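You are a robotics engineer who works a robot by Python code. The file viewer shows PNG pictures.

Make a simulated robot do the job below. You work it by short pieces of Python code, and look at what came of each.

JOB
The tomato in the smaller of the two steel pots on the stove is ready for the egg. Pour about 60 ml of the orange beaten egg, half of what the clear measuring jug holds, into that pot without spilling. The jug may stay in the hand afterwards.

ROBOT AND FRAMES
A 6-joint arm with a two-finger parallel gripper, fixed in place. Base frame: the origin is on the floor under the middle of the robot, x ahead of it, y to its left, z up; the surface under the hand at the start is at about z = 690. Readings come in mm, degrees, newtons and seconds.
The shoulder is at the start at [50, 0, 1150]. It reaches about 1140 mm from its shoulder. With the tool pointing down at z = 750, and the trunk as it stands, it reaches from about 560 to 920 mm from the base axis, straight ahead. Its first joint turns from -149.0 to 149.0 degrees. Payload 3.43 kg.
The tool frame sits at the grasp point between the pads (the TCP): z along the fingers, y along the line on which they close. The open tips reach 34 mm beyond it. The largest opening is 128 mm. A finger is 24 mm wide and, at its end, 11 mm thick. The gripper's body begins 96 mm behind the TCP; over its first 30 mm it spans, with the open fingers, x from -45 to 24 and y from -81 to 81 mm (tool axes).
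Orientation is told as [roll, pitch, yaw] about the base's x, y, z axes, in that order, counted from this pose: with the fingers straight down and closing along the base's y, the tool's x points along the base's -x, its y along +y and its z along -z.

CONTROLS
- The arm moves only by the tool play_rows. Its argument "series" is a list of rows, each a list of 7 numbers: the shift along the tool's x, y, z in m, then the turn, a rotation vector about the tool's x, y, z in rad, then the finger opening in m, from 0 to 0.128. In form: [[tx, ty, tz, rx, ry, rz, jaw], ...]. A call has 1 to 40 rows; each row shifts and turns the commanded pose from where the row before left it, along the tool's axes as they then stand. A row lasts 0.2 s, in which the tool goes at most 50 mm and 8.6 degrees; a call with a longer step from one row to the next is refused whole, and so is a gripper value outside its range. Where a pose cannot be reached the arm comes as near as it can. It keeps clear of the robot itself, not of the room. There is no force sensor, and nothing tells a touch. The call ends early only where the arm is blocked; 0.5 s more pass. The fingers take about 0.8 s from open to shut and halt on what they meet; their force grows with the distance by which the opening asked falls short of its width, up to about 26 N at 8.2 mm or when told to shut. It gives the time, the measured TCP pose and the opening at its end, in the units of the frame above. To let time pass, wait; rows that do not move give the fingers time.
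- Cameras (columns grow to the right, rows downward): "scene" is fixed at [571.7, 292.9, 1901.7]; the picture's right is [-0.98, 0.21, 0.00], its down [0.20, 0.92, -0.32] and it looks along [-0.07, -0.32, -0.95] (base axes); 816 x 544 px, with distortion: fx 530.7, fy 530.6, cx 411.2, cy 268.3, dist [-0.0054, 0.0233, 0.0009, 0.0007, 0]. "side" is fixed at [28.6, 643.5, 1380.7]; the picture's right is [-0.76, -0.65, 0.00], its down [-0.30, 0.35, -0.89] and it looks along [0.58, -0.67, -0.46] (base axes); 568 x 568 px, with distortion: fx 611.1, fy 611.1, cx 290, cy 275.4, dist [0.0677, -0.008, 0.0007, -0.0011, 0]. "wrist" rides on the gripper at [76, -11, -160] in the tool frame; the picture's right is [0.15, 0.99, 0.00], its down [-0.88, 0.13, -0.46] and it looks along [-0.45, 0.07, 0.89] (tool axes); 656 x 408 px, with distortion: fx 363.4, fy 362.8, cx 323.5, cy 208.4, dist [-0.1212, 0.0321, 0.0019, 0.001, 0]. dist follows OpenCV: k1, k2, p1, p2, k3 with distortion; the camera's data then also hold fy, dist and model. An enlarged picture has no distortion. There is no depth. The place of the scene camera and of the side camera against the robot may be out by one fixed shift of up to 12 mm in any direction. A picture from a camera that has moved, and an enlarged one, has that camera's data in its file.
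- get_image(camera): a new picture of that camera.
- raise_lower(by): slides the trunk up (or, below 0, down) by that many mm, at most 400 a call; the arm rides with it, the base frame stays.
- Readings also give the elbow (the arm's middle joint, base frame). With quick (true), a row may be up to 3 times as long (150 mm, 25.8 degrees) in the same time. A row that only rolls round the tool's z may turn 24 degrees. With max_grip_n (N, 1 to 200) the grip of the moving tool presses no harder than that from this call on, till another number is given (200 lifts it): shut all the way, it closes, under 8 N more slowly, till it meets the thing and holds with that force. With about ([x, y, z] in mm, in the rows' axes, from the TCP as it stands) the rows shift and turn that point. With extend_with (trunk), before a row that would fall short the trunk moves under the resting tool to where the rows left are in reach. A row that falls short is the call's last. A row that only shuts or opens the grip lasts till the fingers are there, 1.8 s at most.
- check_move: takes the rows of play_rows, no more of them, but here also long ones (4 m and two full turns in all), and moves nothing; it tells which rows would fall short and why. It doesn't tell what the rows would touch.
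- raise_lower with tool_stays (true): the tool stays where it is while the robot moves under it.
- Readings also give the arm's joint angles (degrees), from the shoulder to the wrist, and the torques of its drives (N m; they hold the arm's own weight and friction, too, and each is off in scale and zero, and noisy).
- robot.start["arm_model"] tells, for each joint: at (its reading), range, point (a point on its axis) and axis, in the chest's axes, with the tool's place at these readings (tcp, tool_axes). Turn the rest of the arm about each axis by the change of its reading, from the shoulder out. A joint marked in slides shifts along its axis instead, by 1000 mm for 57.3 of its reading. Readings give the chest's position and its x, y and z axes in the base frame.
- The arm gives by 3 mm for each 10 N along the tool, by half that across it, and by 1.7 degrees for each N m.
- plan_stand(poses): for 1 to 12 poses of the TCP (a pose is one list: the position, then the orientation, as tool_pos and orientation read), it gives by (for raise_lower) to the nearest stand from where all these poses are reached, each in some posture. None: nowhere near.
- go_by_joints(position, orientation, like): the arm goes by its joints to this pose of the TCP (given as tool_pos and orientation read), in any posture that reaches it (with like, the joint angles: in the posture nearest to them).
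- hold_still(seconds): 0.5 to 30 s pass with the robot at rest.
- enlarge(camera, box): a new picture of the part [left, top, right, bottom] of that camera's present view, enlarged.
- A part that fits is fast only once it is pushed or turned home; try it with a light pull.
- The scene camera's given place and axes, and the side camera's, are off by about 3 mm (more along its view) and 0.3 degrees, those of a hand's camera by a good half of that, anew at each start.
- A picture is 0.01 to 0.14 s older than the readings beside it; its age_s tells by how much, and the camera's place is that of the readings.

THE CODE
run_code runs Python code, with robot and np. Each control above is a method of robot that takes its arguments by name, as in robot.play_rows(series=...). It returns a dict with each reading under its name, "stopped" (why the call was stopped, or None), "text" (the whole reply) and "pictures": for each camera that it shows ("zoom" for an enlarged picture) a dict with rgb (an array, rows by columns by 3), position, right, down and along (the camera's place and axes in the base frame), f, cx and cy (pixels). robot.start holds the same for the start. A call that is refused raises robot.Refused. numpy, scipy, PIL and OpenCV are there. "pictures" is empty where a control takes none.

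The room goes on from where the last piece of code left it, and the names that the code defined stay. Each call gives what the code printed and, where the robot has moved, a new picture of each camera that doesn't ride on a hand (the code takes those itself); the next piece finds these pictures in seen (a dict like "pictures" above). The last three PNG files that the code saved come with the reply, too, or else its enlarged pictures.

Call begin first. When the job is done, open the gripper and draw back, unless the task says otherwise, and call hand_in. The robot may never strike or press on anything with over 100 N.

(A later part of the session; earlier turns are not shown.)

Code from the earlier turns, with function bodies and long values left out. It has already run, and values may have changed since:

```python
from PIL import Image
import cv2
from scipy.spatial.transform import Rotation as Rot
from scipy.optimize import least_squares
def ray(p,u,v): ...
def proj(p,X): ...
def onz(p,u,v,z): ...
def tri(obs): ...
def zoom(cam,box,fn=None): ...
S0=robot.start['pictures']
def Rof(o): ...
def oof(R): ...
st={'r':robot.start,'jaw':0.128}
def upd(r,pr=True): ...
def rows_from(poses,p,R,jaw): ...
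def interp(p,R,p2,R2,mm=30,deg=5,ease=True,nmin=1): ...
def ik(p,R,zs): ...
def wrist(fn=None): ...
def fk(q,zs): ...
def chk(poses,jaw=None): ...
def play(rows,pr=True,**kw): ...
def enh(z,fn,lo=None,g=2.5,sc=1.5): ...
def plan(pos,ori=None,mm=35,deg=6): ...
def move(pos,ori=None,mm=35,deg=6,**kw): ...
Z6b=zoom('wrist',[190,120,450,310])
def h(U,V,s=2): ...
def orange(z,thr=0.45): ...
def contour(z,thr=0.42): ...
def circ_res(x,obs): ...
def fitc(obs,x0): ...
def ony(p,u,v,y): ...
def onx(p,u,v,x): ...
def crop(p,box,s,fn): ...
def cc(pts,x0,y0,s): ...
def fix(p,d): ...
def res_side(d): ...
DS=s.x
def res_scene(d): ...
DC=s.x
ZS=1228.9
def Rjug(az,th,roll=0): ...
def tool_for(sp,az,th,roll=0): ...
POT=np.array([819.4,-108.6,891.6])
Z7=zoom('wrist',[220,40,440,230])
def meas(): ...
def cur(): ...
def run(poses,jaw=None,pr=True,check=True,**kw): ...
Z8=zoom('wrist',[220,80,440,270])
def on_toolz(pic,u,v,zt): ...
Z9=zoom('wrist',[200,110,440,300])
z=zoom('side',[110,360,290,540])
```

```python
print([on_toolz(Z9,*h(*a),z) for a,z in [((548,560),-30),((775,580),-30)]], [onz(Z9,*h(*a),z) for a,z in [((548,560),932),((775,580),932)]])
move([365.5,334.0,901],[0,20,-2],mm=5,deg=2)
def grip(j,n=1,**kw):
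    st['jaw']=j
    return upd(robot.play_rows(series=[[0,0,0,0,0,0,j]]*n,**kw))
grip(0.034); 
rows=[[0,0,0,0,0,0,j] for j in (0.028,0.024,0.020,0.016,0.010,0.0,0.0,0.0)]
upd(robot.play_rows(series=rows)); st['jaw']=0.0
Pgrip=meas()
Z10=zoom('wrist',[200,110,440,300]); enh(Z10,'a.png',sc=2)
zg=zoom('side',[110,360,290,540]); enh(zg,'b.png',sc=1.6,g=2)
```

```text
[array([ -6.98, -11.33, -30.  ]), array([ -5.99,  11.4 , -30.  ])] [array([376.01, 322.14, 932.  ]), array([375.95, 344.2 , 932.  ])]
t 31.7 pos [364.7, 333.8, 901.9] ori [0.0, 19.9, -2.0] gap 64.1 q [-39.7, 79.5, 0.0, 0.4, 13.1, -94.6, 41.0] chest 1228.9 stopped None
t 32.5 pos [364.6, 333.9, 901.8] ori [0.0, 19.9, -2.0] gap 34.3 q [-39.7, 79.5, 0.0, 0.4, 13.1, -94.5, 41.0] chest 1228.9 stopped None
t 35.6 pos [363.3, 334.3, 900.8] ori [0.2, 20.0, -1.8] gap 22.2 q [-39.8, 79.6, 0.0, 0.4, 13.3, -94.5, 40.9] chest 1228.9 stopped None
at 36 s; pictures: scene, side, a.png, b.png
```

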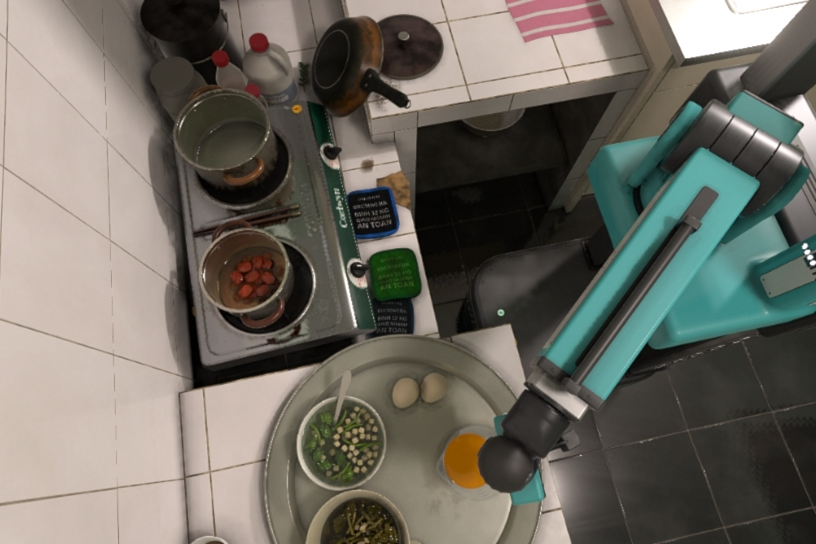

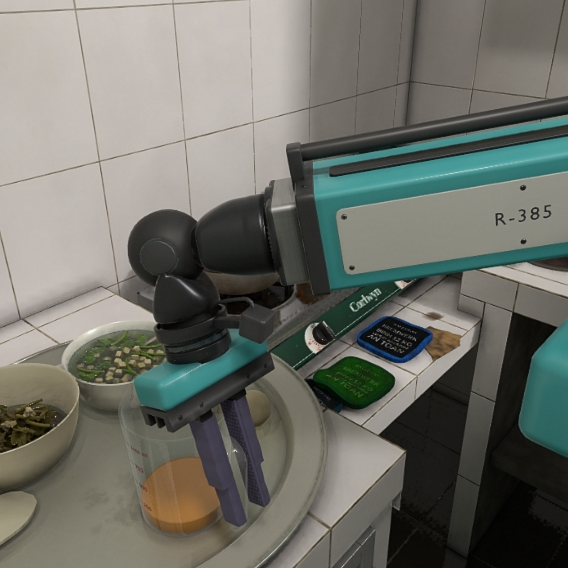

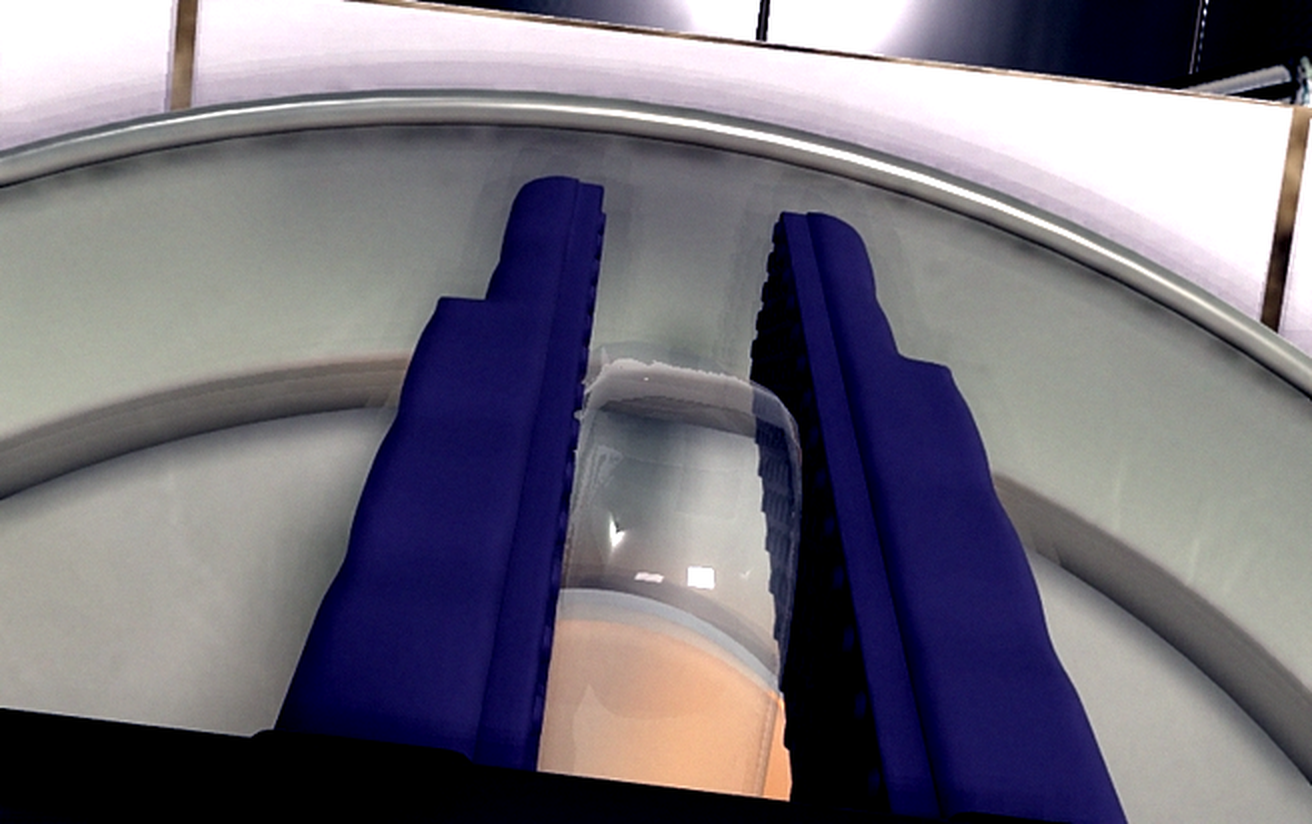

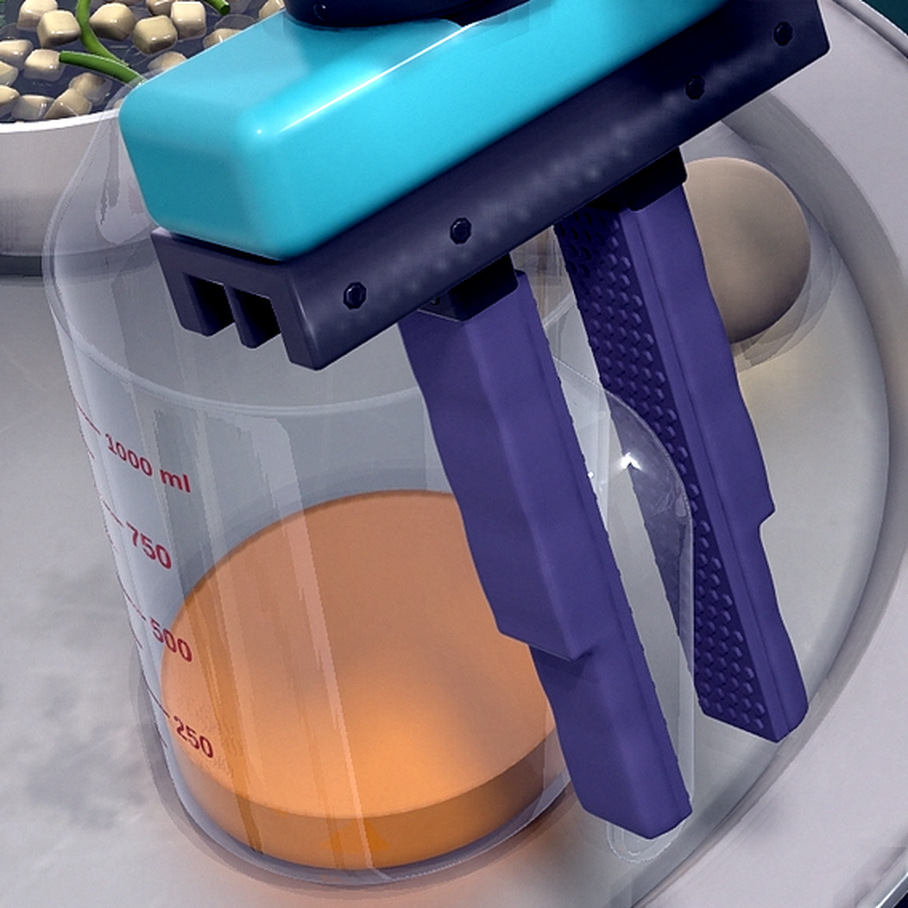

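```python
p,R=cur()
move(p+[10,3,35],mm=6)
Z11=zoom('wrist',[200,110,440,300]); enh(Z11,'a.png',sc=2)
zl=zoom('side',[90,335,270,515]); enh(zl,'b.png',sc=1.6,g=2)
Pl=meas()
```

```text
t 37.8 pos [372.8, 337.0, 936.4] ori [0.0, 19.9, -1.8] gap 21.8 q [-39.5, 83.5, 0.0, 0.6, 13.1, -98.6, 41.5] chest 1228.9 stopped None
at 38 s; pictures: scene, side, a.png, b.png
```

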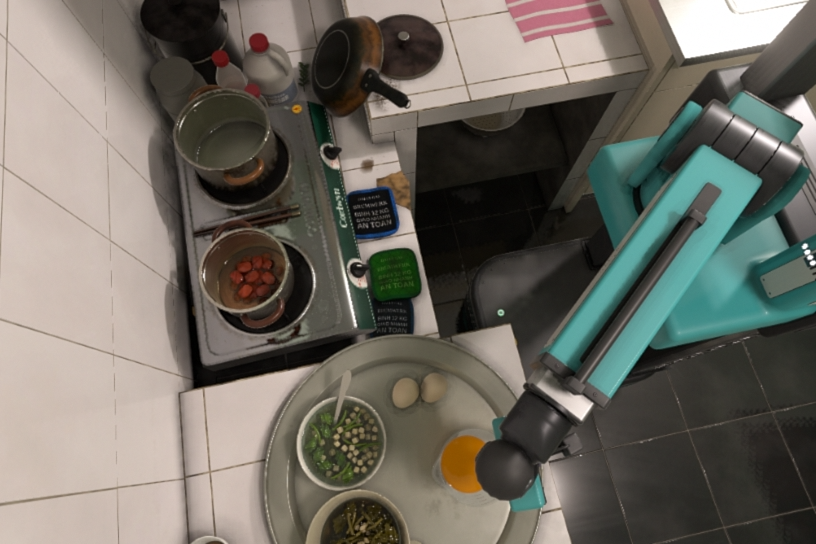

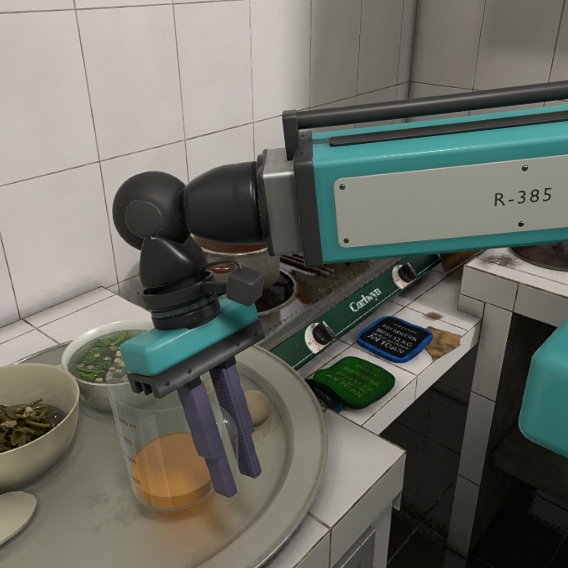

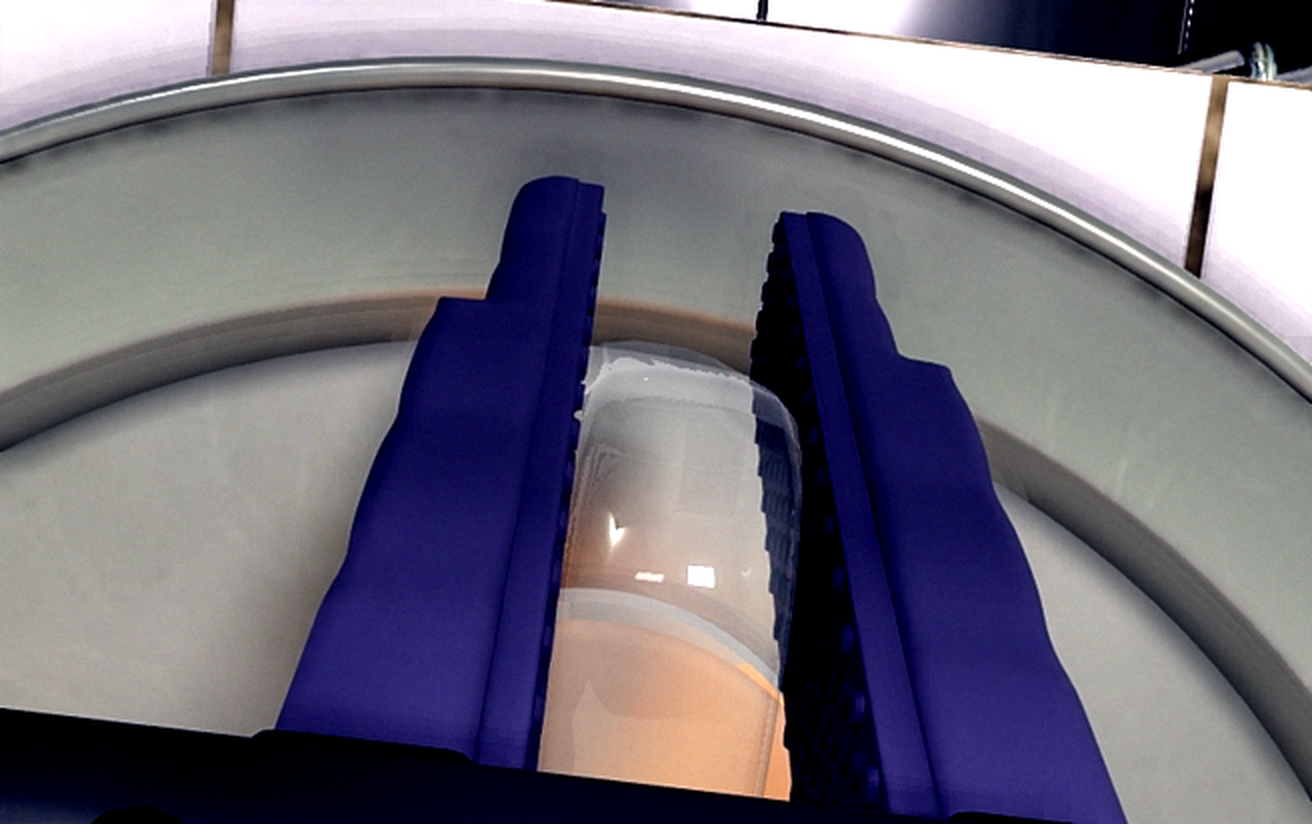

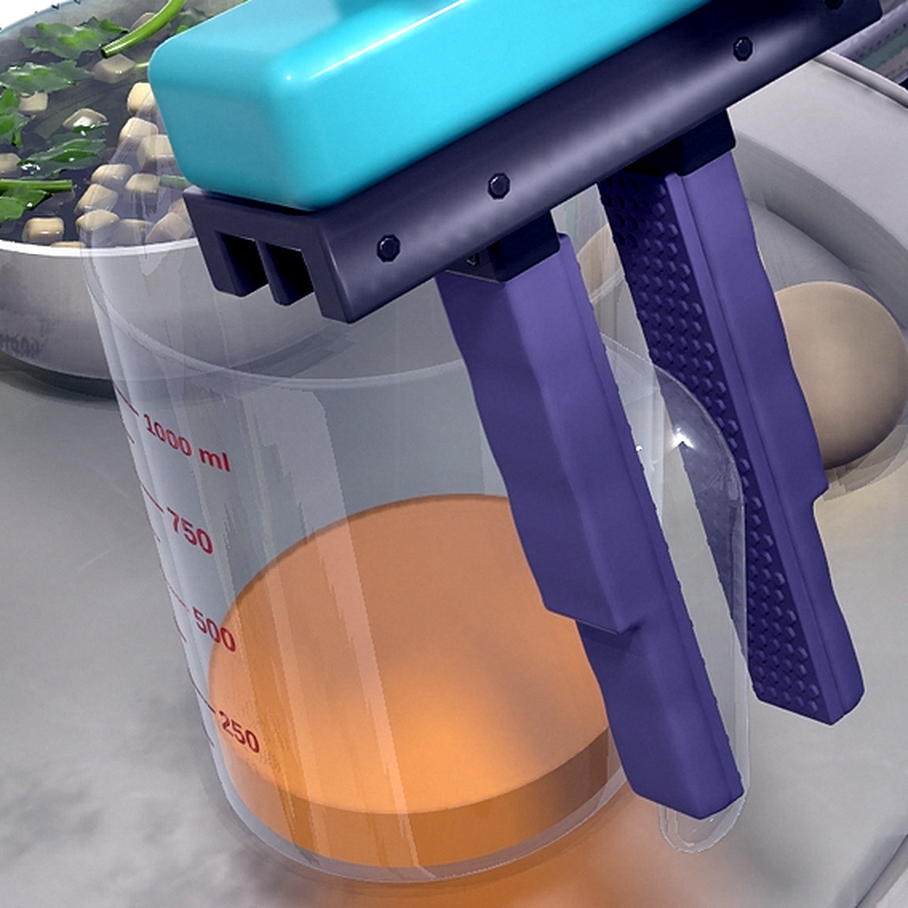

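```python
print('spout profile',[ony(Z6b,*h(*a),328.5) for a in [(890,255),(925,420),(938,475),(950,515),(965,555),(985,592),(1003,640)]])
# jug frame: origin on axis at inner bottom
Rj0=Rjug(-1.2,0); OJ0=np.array([461.7,332.5,811.6])
Pg=np.array([364.0,334.1,901.3]); Rg=Rof([0.1,20,-1.9])
Rtj=Rj0.T@Rg; Pto=Rj0.T@(Pg-OJ0)
HJ=136.8; LIP=np.array([70.5,0,HJ]); Ptj=Pto-LIP; print(Pto,Ptj)
def jugpose(p=None,R=None):
    if p is None: p,R=meas()
    Rj=R@Rtj.T; return p-Rj@Pto,Rj
def rin(z,phi,sp=True):
    r=48.6+0.0655*z
    if sp: r=r+11.7*np.clip((z-HJ+34)/34,0,1)**2*np.exp(-(phi/0.36)**2)
    return r
g=np.mgrid[-58:71:1.0,-58:58.1:1.0,0.5:HJ:1.0].reshape(3,-1).T
G=g[np.hypot(g[:,0],g[:,1])<rin(g[:,2],np.arctan2(g[:,1],g[:,0]))]
G=G+np.random.default_rng(0).uniform(-.5,.5,G.shape)
print('vol to marks',[(G[:,2]<z-811.6).sum()/1000 for z in (827.6,843.6,873.3,900.7,926.8)])
zz=np.linspace(0,HJ,200); prof=np.stack([rin(zz,0),0*zz,zz],1)
for th in range(62,88,2):
    up=Rjug(0,th)[2]; hgt=G@up
    print(th,'lip',round((hgt<prof[-1]@up).sum()/1000),'dam',round((hgt<(prof@up).max()).sum()/1000),'plain',round((hgt<np.array([57.6,0,HJ])@up).sum()/1000))
def tool_c(c,az,th=0):
    Rj=Rjug(az,th); return np.array(c,float)+Rj@Pto,Rj@Rtj
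def path(keys,n):
    out=[]
    for (a,b,m) in zip(keys[:-1],keys[1:],n):
        for t in (1-np.cos(np.pi*np.arange(1,m+1)/m))/2: out.append(np.array(a,float)*(1-t)+np.array(b,float)*t)
    return out
o,Rj=jugpose(*cur()); print(o)
ks=path([[*o,-1.2],[485,335,950,-60]],[24])
poses=[tool_c(k[:3],k[3]) for k in ks]
run(poses)
```

```text
spout profile [array([515.29, 328.5 , 810.33]), array([519.63, 328.5 , 878.25]), array([521.2 , 328.5 , 897.53]), array([522.91, 328.5 , 910.59]), array([525.25, 328.5 , 922.88]), array([528.78, 328.5 , 933.51]), array([531.3 , 328.5 , 946.91])]
[-97.71  -0.45  89.7 ] [-168.21   -0.45  -47.1 ]
vol to marks [np.float64(121.24), np.float64(247.796), np.float64(496.964), np.float64(743.704), np.float64(994.625)]
62 lip 198 dam 210 plain 324
64 lip 164 dam 179 plain 284
66 lip 132 dam 152 plain 247
68 lip 103 dam 126 plain 212
70 lip 77 dam 104 plain 179
72 lip 54 dam 83 plain 147
74 lip 34 dam 65 plain 118
76 lip 19 dam 49 plain 92
78 lip 7 dam 35 plain 67
80 lip 1 dam 24 plain 46
82 lip 0 dam 14 plain 27
84 lip 0 dam 7 plain 13
86 lip 0 dam 3 plain 4
[473.19 335.14 846.3 ]
t 42.7 pos [433.7, 420.3, 1040.2] ori [0.1, 19.7, -60.1] gap 21.8 q [-39.4, 94.6, 0.0, 1.8, 19.5, -91.1, 100.6] chest 1228.9 stopped None
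at 43 s; pictures: scene, side
```

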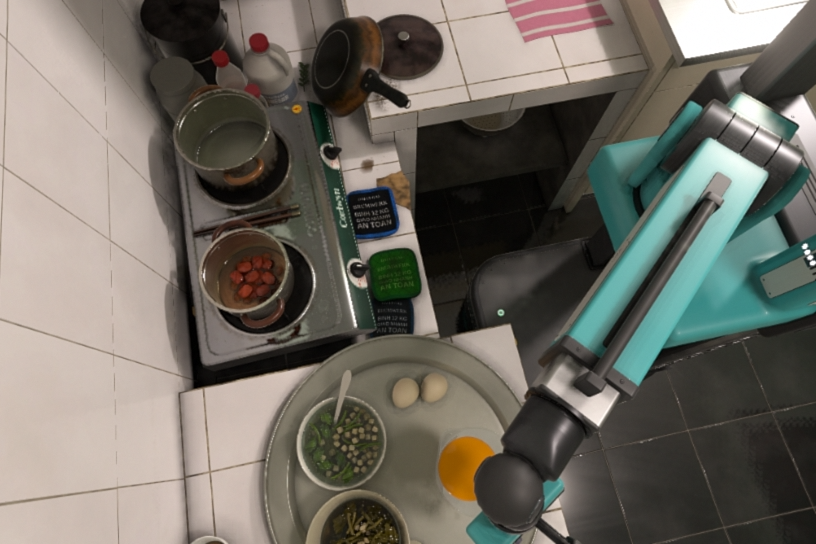

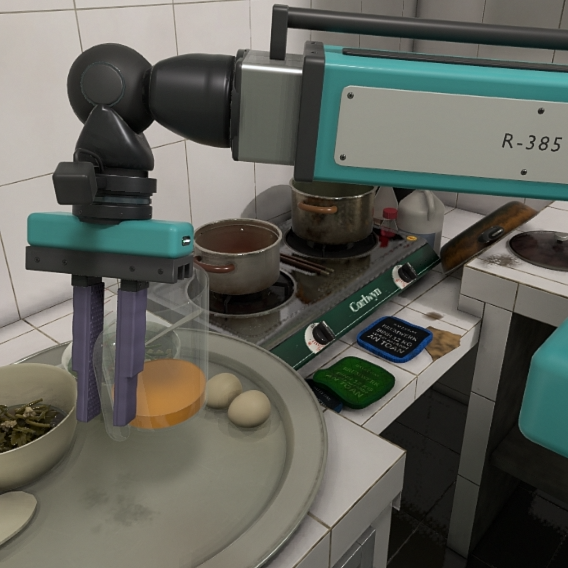

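```python
AZ=-115; fdir=np.array([np.cos(np.radians(AZ)),np.sin(np.radians(AZ)),0])
C0=POT-(25+70.5)*fdir; C0[2]=935; print(C0)
ks=path([[485,335,950,-60],[*C0,AZ]],[36])
run([tool_c(k[:3],k[3]) for k in ks])
upd(robot.hold_still(seconds=1.5))
def zoomat(cam,X,half,fn=None,asp=1.0):
    D=DS if cam=='side' else DC
    u,v=proj(fix(S0[cam],D),X)[0]
    z=zoom(cam,[int(u-half*asp),int(v-half),int(u+half*asp),int(v+half)],fn)
    return fix(z,D)
def overlay(z,fn,sc=1.6,g=1.6,extra=None,lines=True):
    im=z['rgb'].astype(float); im=np.clip(im*g,0,255).astype(np.uint8)
    im=cv2.resize(im,None,fx=sc,fy=sc,interpolation=cv2.INTER_CUBIC)
    o,Rj=jugpose(); ph=np.linspace(-np.pi,np.pi,73)
    L=[]
    for zt,col in ((0,(0,255,0)),(HJ,(0,255,255))):
        r=rin(zt,ph)+0*ph; L.append((o+np.stack([r*np.cos(ph),r*np.sin(ph),zt+0*ph],1)@Rj.T,col))
    L.append((POT+np.stack([88*np.cos(ph),88*np.sin(ph),0*ph],1),(255,0,255)))
    if extra is not None: L.append((extra,(0,0,255)))
    if lines:
      for X,col in L:
        for u,v in proj(z,X): cv2.circle(im,(int((u+.5)*sc),int((v+.5)*sc)),1,col,-1)
    Image.fromarray(im).save(fn)
o,Rj=jugpose()
U0=zoomat('side',o+[0,0,55],60); overlay(U0,'a.png')
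U0z=zoomat('side',o+[0,0,10],47); overlay(U0z,'b.png',lines=False); PU0=jugpose()
U0c=zoomat('scene',o+[0,0,10],60,asp=1.5); overlay(U0c,'c.png')
```

```text
[859.76 -22.05 935.  ]
t 50.2 pos [900.0, 68.0, 1025.8] ori [0.2, 20.0, -115.2] gap 21.8 q [0.5, 92.1, 0.0, 16.8, 18.1, -83.6, 114.0] chest 1228.9 stopped None
t 51.7 pos [899.9, 68.2, 1025.7] ori [0.2, 20.0, -115.2] gap 21.8 q [0.5, 92.1, 0.0, 16.8, 18.1, -83.5, 114.0] chest 1228.9 stopped None
at 52 s; pictures: scene, side, a.png, b.png, c.png
```

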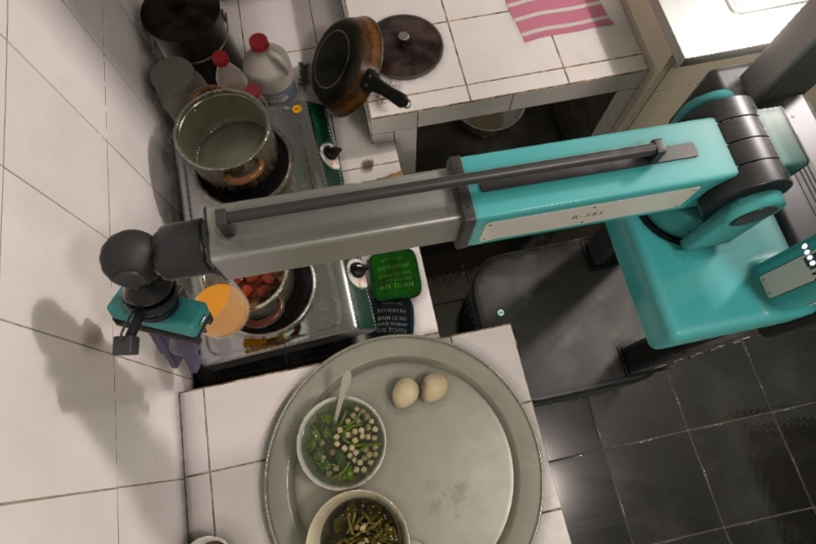

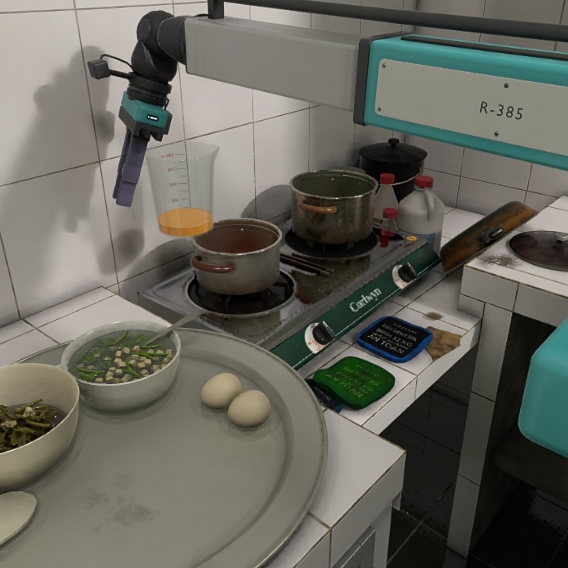

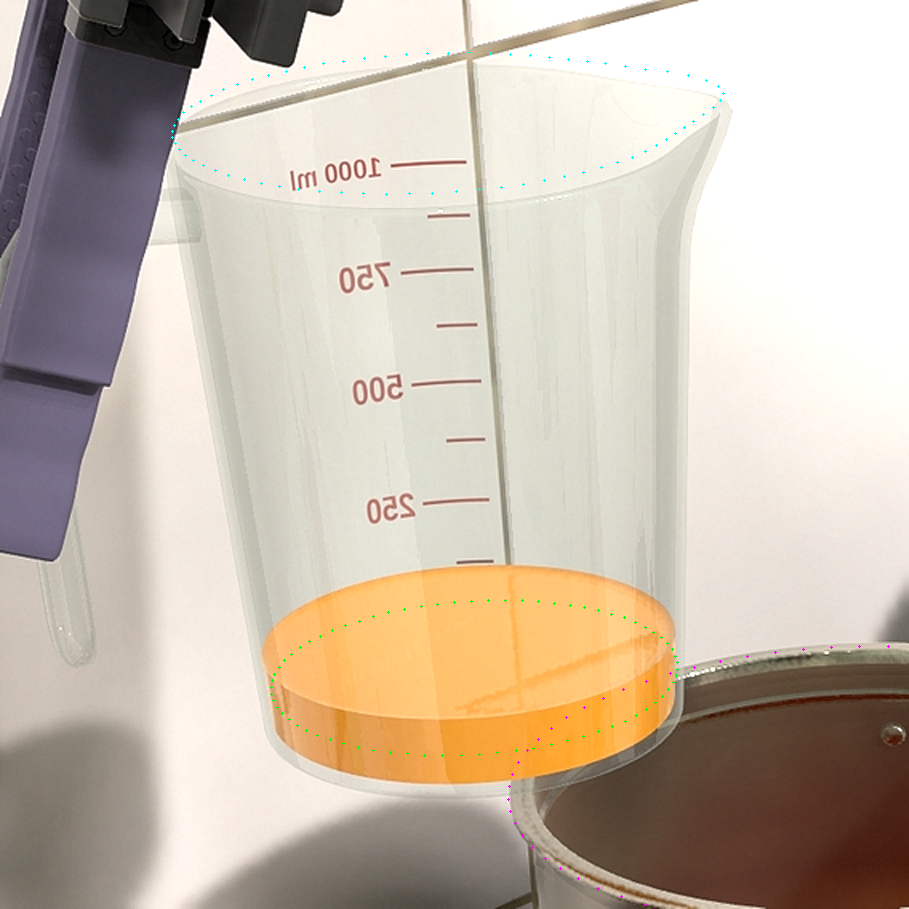

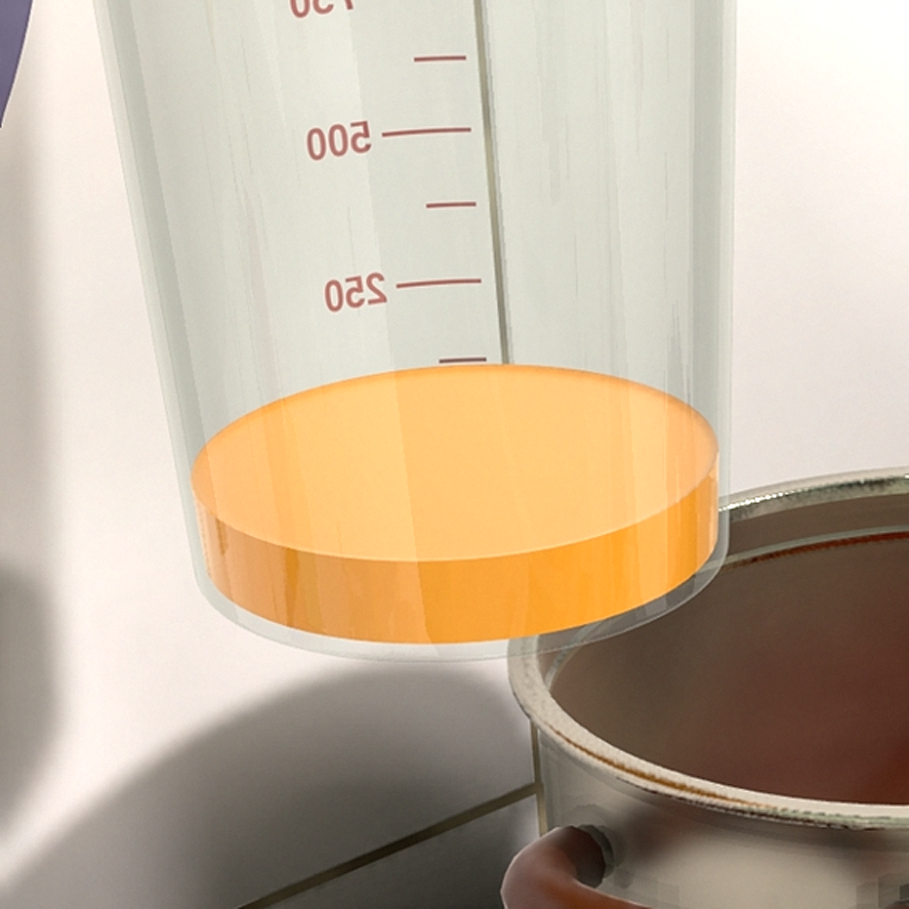

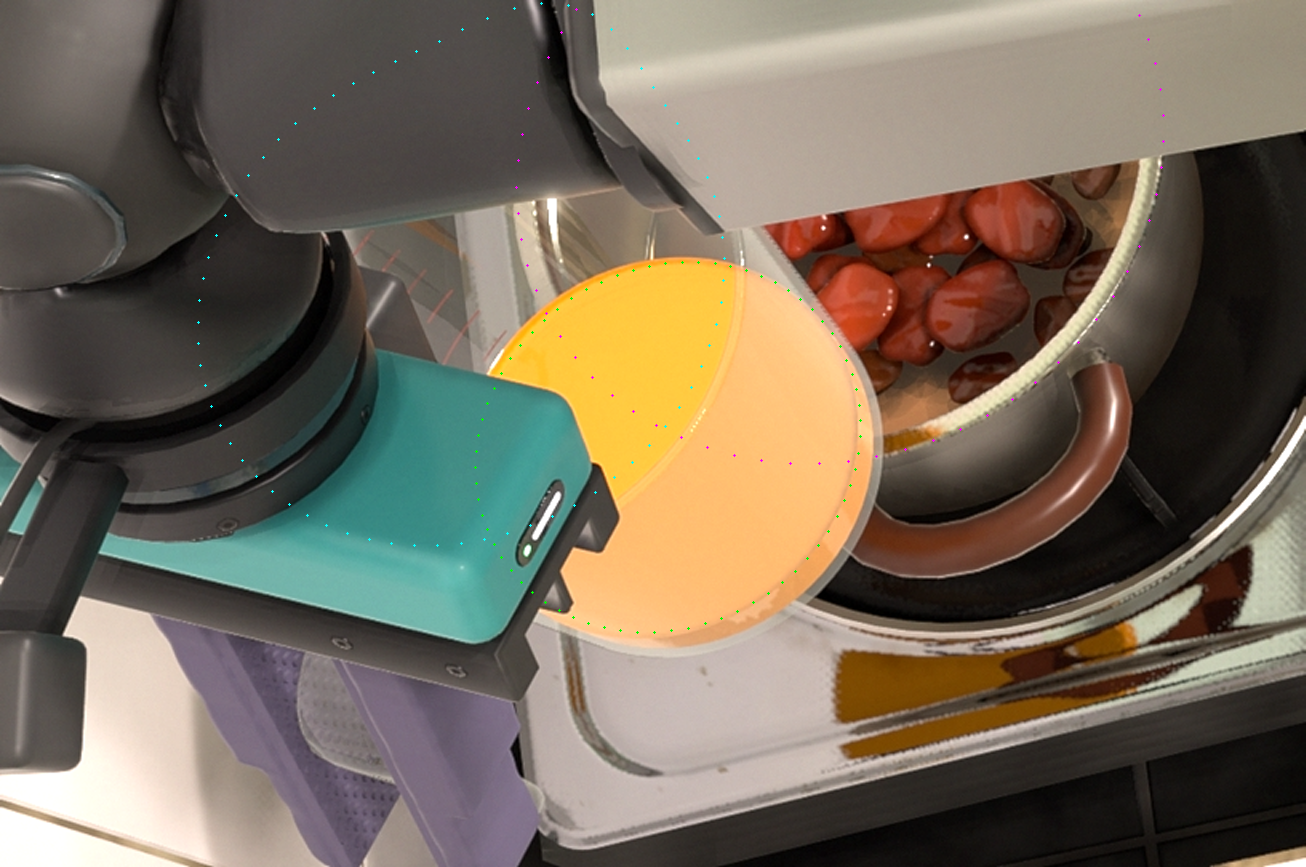

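```python
from scipy.interpolate import PchipInterpolator
LH=PchipInterpolator([0,15,30,45,60,66,72,90],[180.2,174,152,110,60,44,34,30])
LB=PchipInterpolator([0,45,90],[25,18,18])
def pour_pose(th): return tool_for(POT-float(LB(th))*fdir+[0,0,float(LH(th))],AZ,th)
ph=np.linspace(-np.pi,np.pi,120)
Zs,Ph=np.meshgrid(np.linspace(-7,HJ,60),ph); Rr=rin(np.clip(Zs,0,None),Ph)+2.5
SH=np.stack([Rr*np.cos(Ph),Rr*np.sin(Ph),Zs],-1).reshape(-1,3)
obs=np.concatenate([POT+np.stack([88*np.cos(ph),88*np.sin(ph),0*ph],1),POT+np.stack([np.linspace(-45,45,30),125+0*ph[:30],-8+0*ph[:30]],1)])
from scipy.spatial import cKDTree
T=cKDTree(obs)
for th in (0,10,20,30,40,50,58,64,68,72,76,80):
    P,R=pour_pose(th); o,Rj=jugpose(P,R)
    print(th,round(T.query(o+SH@Rj.T)[0].min(),1),P,ik(P,R,ZS))
st['th']=0
def tilt(th,n,ease=True,**kw):
    s=np.arange(1,n+1)/n
    if ease: s=(1-np.cos(np.pi*s))/2
    r=run([pour_pose(st['th']+(th-st['th'])*t) for t in s],**kw); st['th']=th; return r
def jtilt():
    o,Rj=jugpose(); e=Rot.from_matrix(Rj).as_euler('ZYX',degrees=True); return e, o+Rj@LIP
tilt(58,36)
upd(robot.hold_still(seconds=1))
print(jtilt())
LP0=POT-60*fdir+[0,0,45]
A58=zoomat('side',LP0,70); overlay(A58,'a.png',g=1.3)
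B58=zoomat('scene',LP0,60,asp=1.5); overlay(B58,'b.png',g=1.3)
```

```text
0 36.5 [ 900.65   66.7  1024.7 ] [  0.63  91.9  814.27  18.13 -83.38 114.33]
10 40.9 [ 902.06   69.71 1051.47] [  2.95  92.55 800.61  27.82 -81.11 111.22]
20 40.5 [ 901.33   68.15 1073.87] [  5.44  92.43 787.43  37.92 -79.16 107.44]
30 42.1 [ 898.56   62.21 1086.92] [  8.01  91.19 775.32  48.46 -77.52 102.71]
40 37.0 [ 893.91   52.24 1089.16] [ 10.55  88.75 765.69  59.4  -76.55  96.9 ]
50 26.3 [ 887.55   38.6  1083.7 ] [ 12.98  85.39 760.37  70.51 -76.81  90.39]
58 22.6 [ 881.15   24.89 1075.4 ] [ 14.81  82.26 760.1   79.28 -78.16  85.07]
64 20.6 [ 875.66   13.1  1070.82] [ 16.09  80.   761.94  85.62 -79.89  81.49]
68 21.0 [ 871.69    4.59 1069.7 ] [ 16.89  78.63 763.78  89.69 -81.33  79.45]
72 24.0 [ 867.5    -4.39 1071.02] [ 17.65  77.45 765.76  93.65 -82.93  77.76]
76 29.9 [ 863.11  -13.8  1075.83] [ 18.35  76.53 767.45  97.49 -84.64  76.5 ]
80 33.9 [ 858.55  -23.59 1080.3 ] [ 18.99  75.61 769.56 101.28 -86.42  75.41]
t 59.2 pos [880.1, 27.2, 1077.4] ori [-2.8, 77.8, -117.8] gap 21.8 q [14.7, 82.5, 0.0, 13.7, 79.0, -78.4, 85.3] chest 1228.9 stopped None
t 60.2 pos [880.2, 27.3, 1077.4] ori [-2.8, 77.8, -117.8] gap 21.8 q [14.7, 82.5, 0.0, 13.7, 79.0, -78.4, 85.3] chest 1228.9 stopped None
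(array([-114.62,   57.82,   -0.04]), array([826.69, -90.58, 960.12]))
at 60 s; pictures: scene, side, a.png, b.png
```

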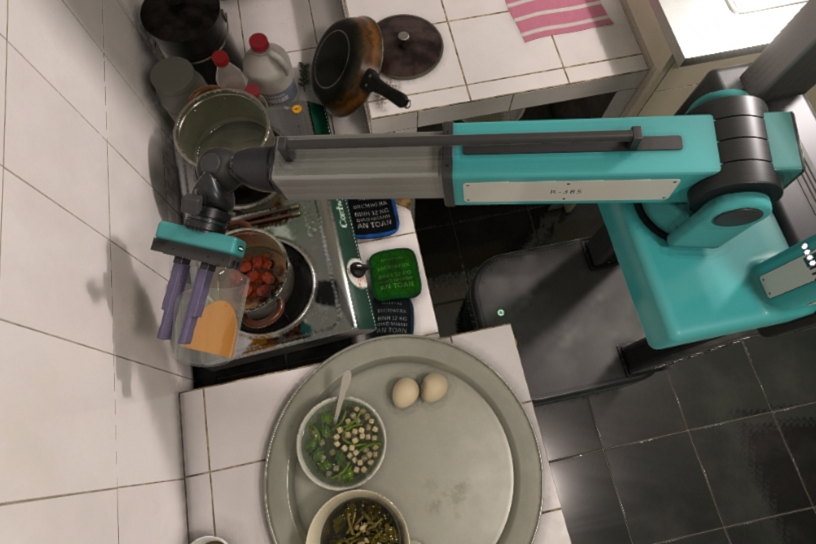

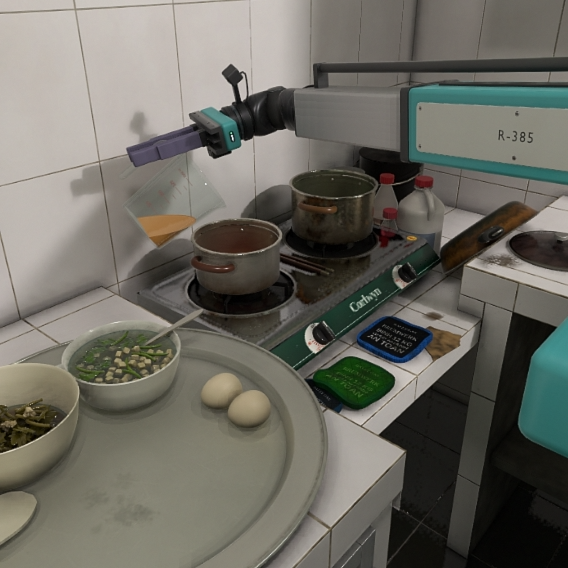

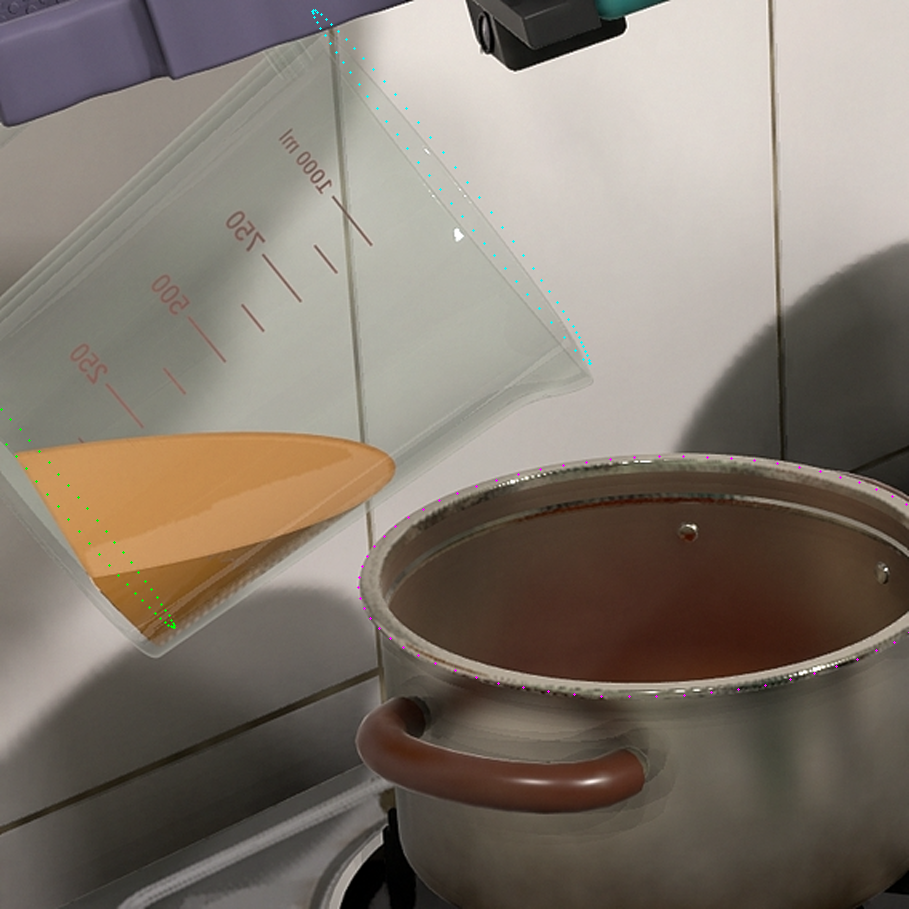

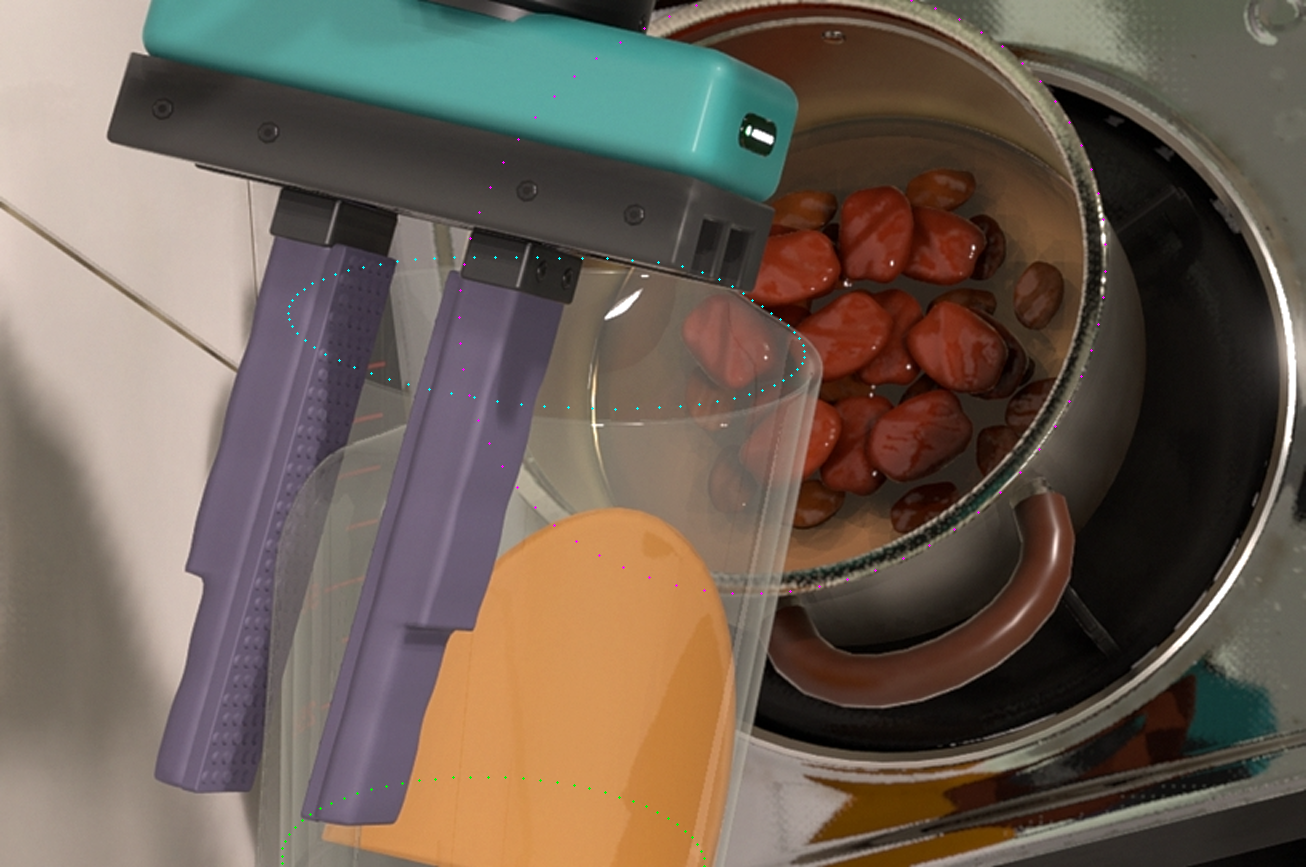

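```python
import time
from scipy.spatial import ConvexHull
def liq_pts(Rj,L,dr=-0.7):
    up=Rj[2]; ph=np.linspace(-np.pi,np.pi,240); c,s=np.cos(ph),np.sin(ph)
    k=up[0]*c+up[1]*s; r0=48.6+dr
    z=(L-r0*k)/(up[2]+0.0655*k); m=z>0
    z=np.clip(z,0,HJ); r=r0+0.0655*z
    A=np.stack([r*c,r*s,z],1)[m]; B=np.stack([r0*c,r0*s,0*z],1)[m]
    out=[A,B]
    hh=np.hypot(up[0],up[1])
    if abs(L)<r0*hh:
        a0=np.arctan2(up[1],up[0]); da=np.arccos(L/(r0*hh)); out.append(np.array([[r0*np.cos(a0+d),r0*np.sin(a0+d),0] for d in (da,-da)]))
    return np.concatenate(out)
def omask(z,thr=0.36):
    im=cv2.GaussianBlur(z['rgb'].astype(float),(0,0),0.8)
    return ((im[...,0]-im[...,2])/(im[...,0]+5)>thr)&(im[...,0]>55)&(im[...,1]>0.52*im[...,0])
def estimate(z,pose=None,fn=None,maxfwd=100,fit_tilt=False):
    o,Rj=pose or jugpose()
    m=omask(z).astype(np.uint8); m=cv2.morphologyEx(m,cv2.MORPH_OPEN,np.ones((3,3),np.uint8))
    c=max(cv2.findContours(m,cv2.RETR_EXTERNAL,cv2.CHAIN_APPROX_NONE)[0],key=cv2.contourArea)[:,0].astype(float)[::2]
    u0=proj(z,o)[0]; u1=proj(z,o+Rj@[0,0,100])[0]; t=(c-u0)@(u1-u0)/((u1-u0)@(u1-u0))*100
    c=c[(t<maxfwd)&(c[:,0]>1)]
    def geo(x):
        R2=Rj@Rot.from_euler('y',x[3],degrees=True).as_matrix()
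        return o+x[0]*z['right']+x[1]*z['down'],R2
    def res(x):
        o2,R2=geo(x); uv=proj(z,o2+liq_pts(R2,x[2])@R2.T); E=ConvexHull(uv).equations
        return np.append((c@E[:,:2].T+E[:,2]).max(1)+0.5,x[3]*(2 if fit_tilt else 500))
    L0=np.sort(G@Rj[2])[90000]
    s=least_squares(res,[-2,4,L0,0],loss='cauchy',f_scale=1.0,diff_step=None,x_scale=1)
    o2,R2=geo(s.x); V=(G@R2[2]<s.x[2]).sum()/1000
    if fn:
        im=cv2.resize(np.clip(z['rgb']*1.3,0,255).astype(np.uint8),None,fx=1.6,fy=1.6,interpolation=cv2.INTER_CUBIC)
        for u,v in proj(z,o2+liq_pts(R2,s.x[2])[::3]@R2.T): cv2.circle(im,(int((u+.5)*1.6),int((v+.5)*1.6)),1,(0,0,255),-1)
        Image.fromarray(im).save(fn)
    return round(V,1),s.x,round(float(np.median(abs(s.fun))),2)
print('upright',estimate(U0z,PU0)); print('58',estimate(A58),estimate(A58,fit_tilt=True))
tilt(65,12); upd(robot.hold_still(seconds=1)); print(jtilt())
LP0=POT-65*fdir+[0,0,25]
A=zoomat('side',LP0,66); print(estimate(A,fn='a.png'),estimate(A,fit_tilt=True))
```

```text
upright (np.float64(129.2), array([ 0.09,  7.16, 17.02,  0.  ]), 0.43)
58 (np.float64(121.8), array([-4.  ,  4.51, -2.15,  0.  ]), 0.58) (np.float64(122.4), array([-4.32,  4.01, -2.9 ,  1.1 ]), 0.32)
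t 62.9 pos [873.9, 13.6, 1073.3] ori [-7.2, 84.9, -122.2] gap 21.8 q [16.2, 79.9, 0.0, 13.8, 86.7, -80.4, 81.2] chest 1228.9 stopped None
t 64.0 pos [873.9, 13.7, 1073.3] ori [-7.1, 85.1, -122.2] gap 21.8 q [16.2, 79.9, 0.0, 13.8, 86.6, -80.4, 81.2] chest 1228.9 stopped None
(array([-114.68,   65.14,    0.05]), array([826.89, -89.55, 940.48]))
(np.float64(124.9), array([-4.16,  4.07, -7.69,  0.  ]), 0.9) (np.float64(125.8), array([-4.19,  3.88, -7.9 ,  0.35]), 0.9)
at 64 s; pictures: scene, side, a.png
```

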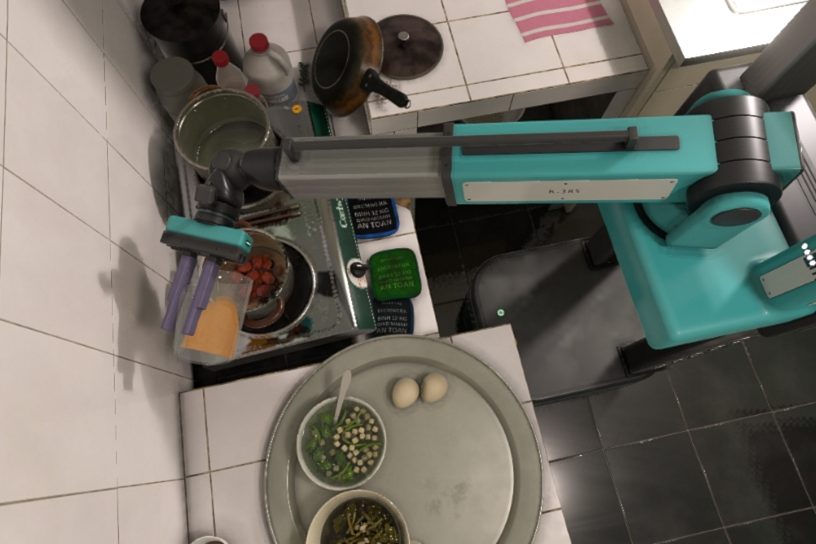

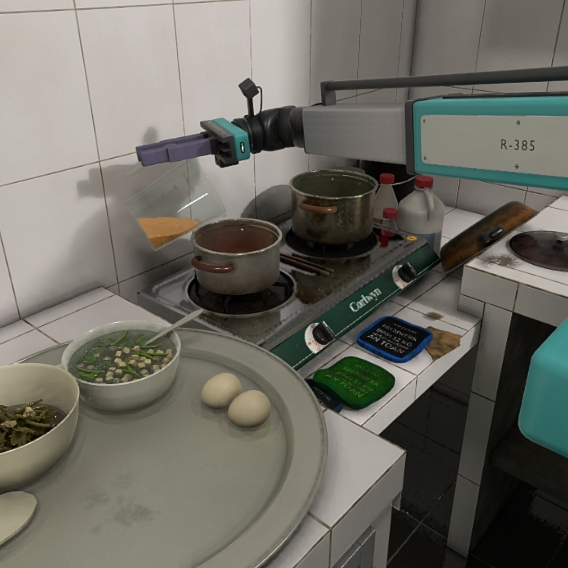

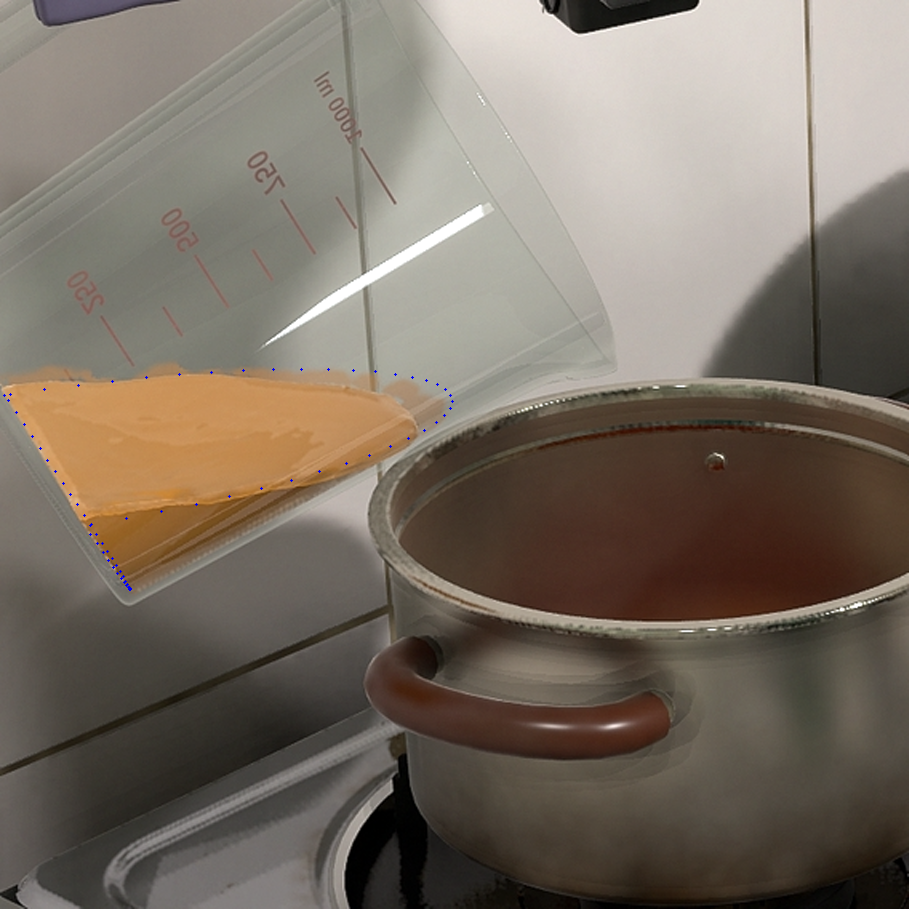

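```python
def look(fn=None):
    A=zoomat('side',POT-62*fdir+[0,0,20],70)
    e=estimate(A,fn=None,maxfwd=80)
    if fn: overlay(A,fn,g=1.3,lines=False)
    print('t',st['r']['clock'],'tilt',jtilt()[0][1].round(2),'V',e)
    return A
def wait(s): return upd(robot.hold_still(seconds=s),False)
tilt(69,8); look('a.png'); wait(2); look('b.png');
```

```text
t 69.8 pos [869.8, 3.8, 1070.2] ori [-25.6, 88.5, -140.6] gap 21.8 q [17.1, 78.6, 0.0, 13.9, 90.3, -81.9, 79.3] chest 1228.9 stopped None
t 69.8 tilt 68.65 V (np.float64(119.5), array([ -4.53,   3.24, -11.59,   0.  ]), 1.05)
t 72.8 tilt 69.01 V (np.float64(136.1), array([ -4.81,   3.11, -10.22,   0.  ]), 2.36)
at 73 s; pictures: scene, side, a.png, b.png
```

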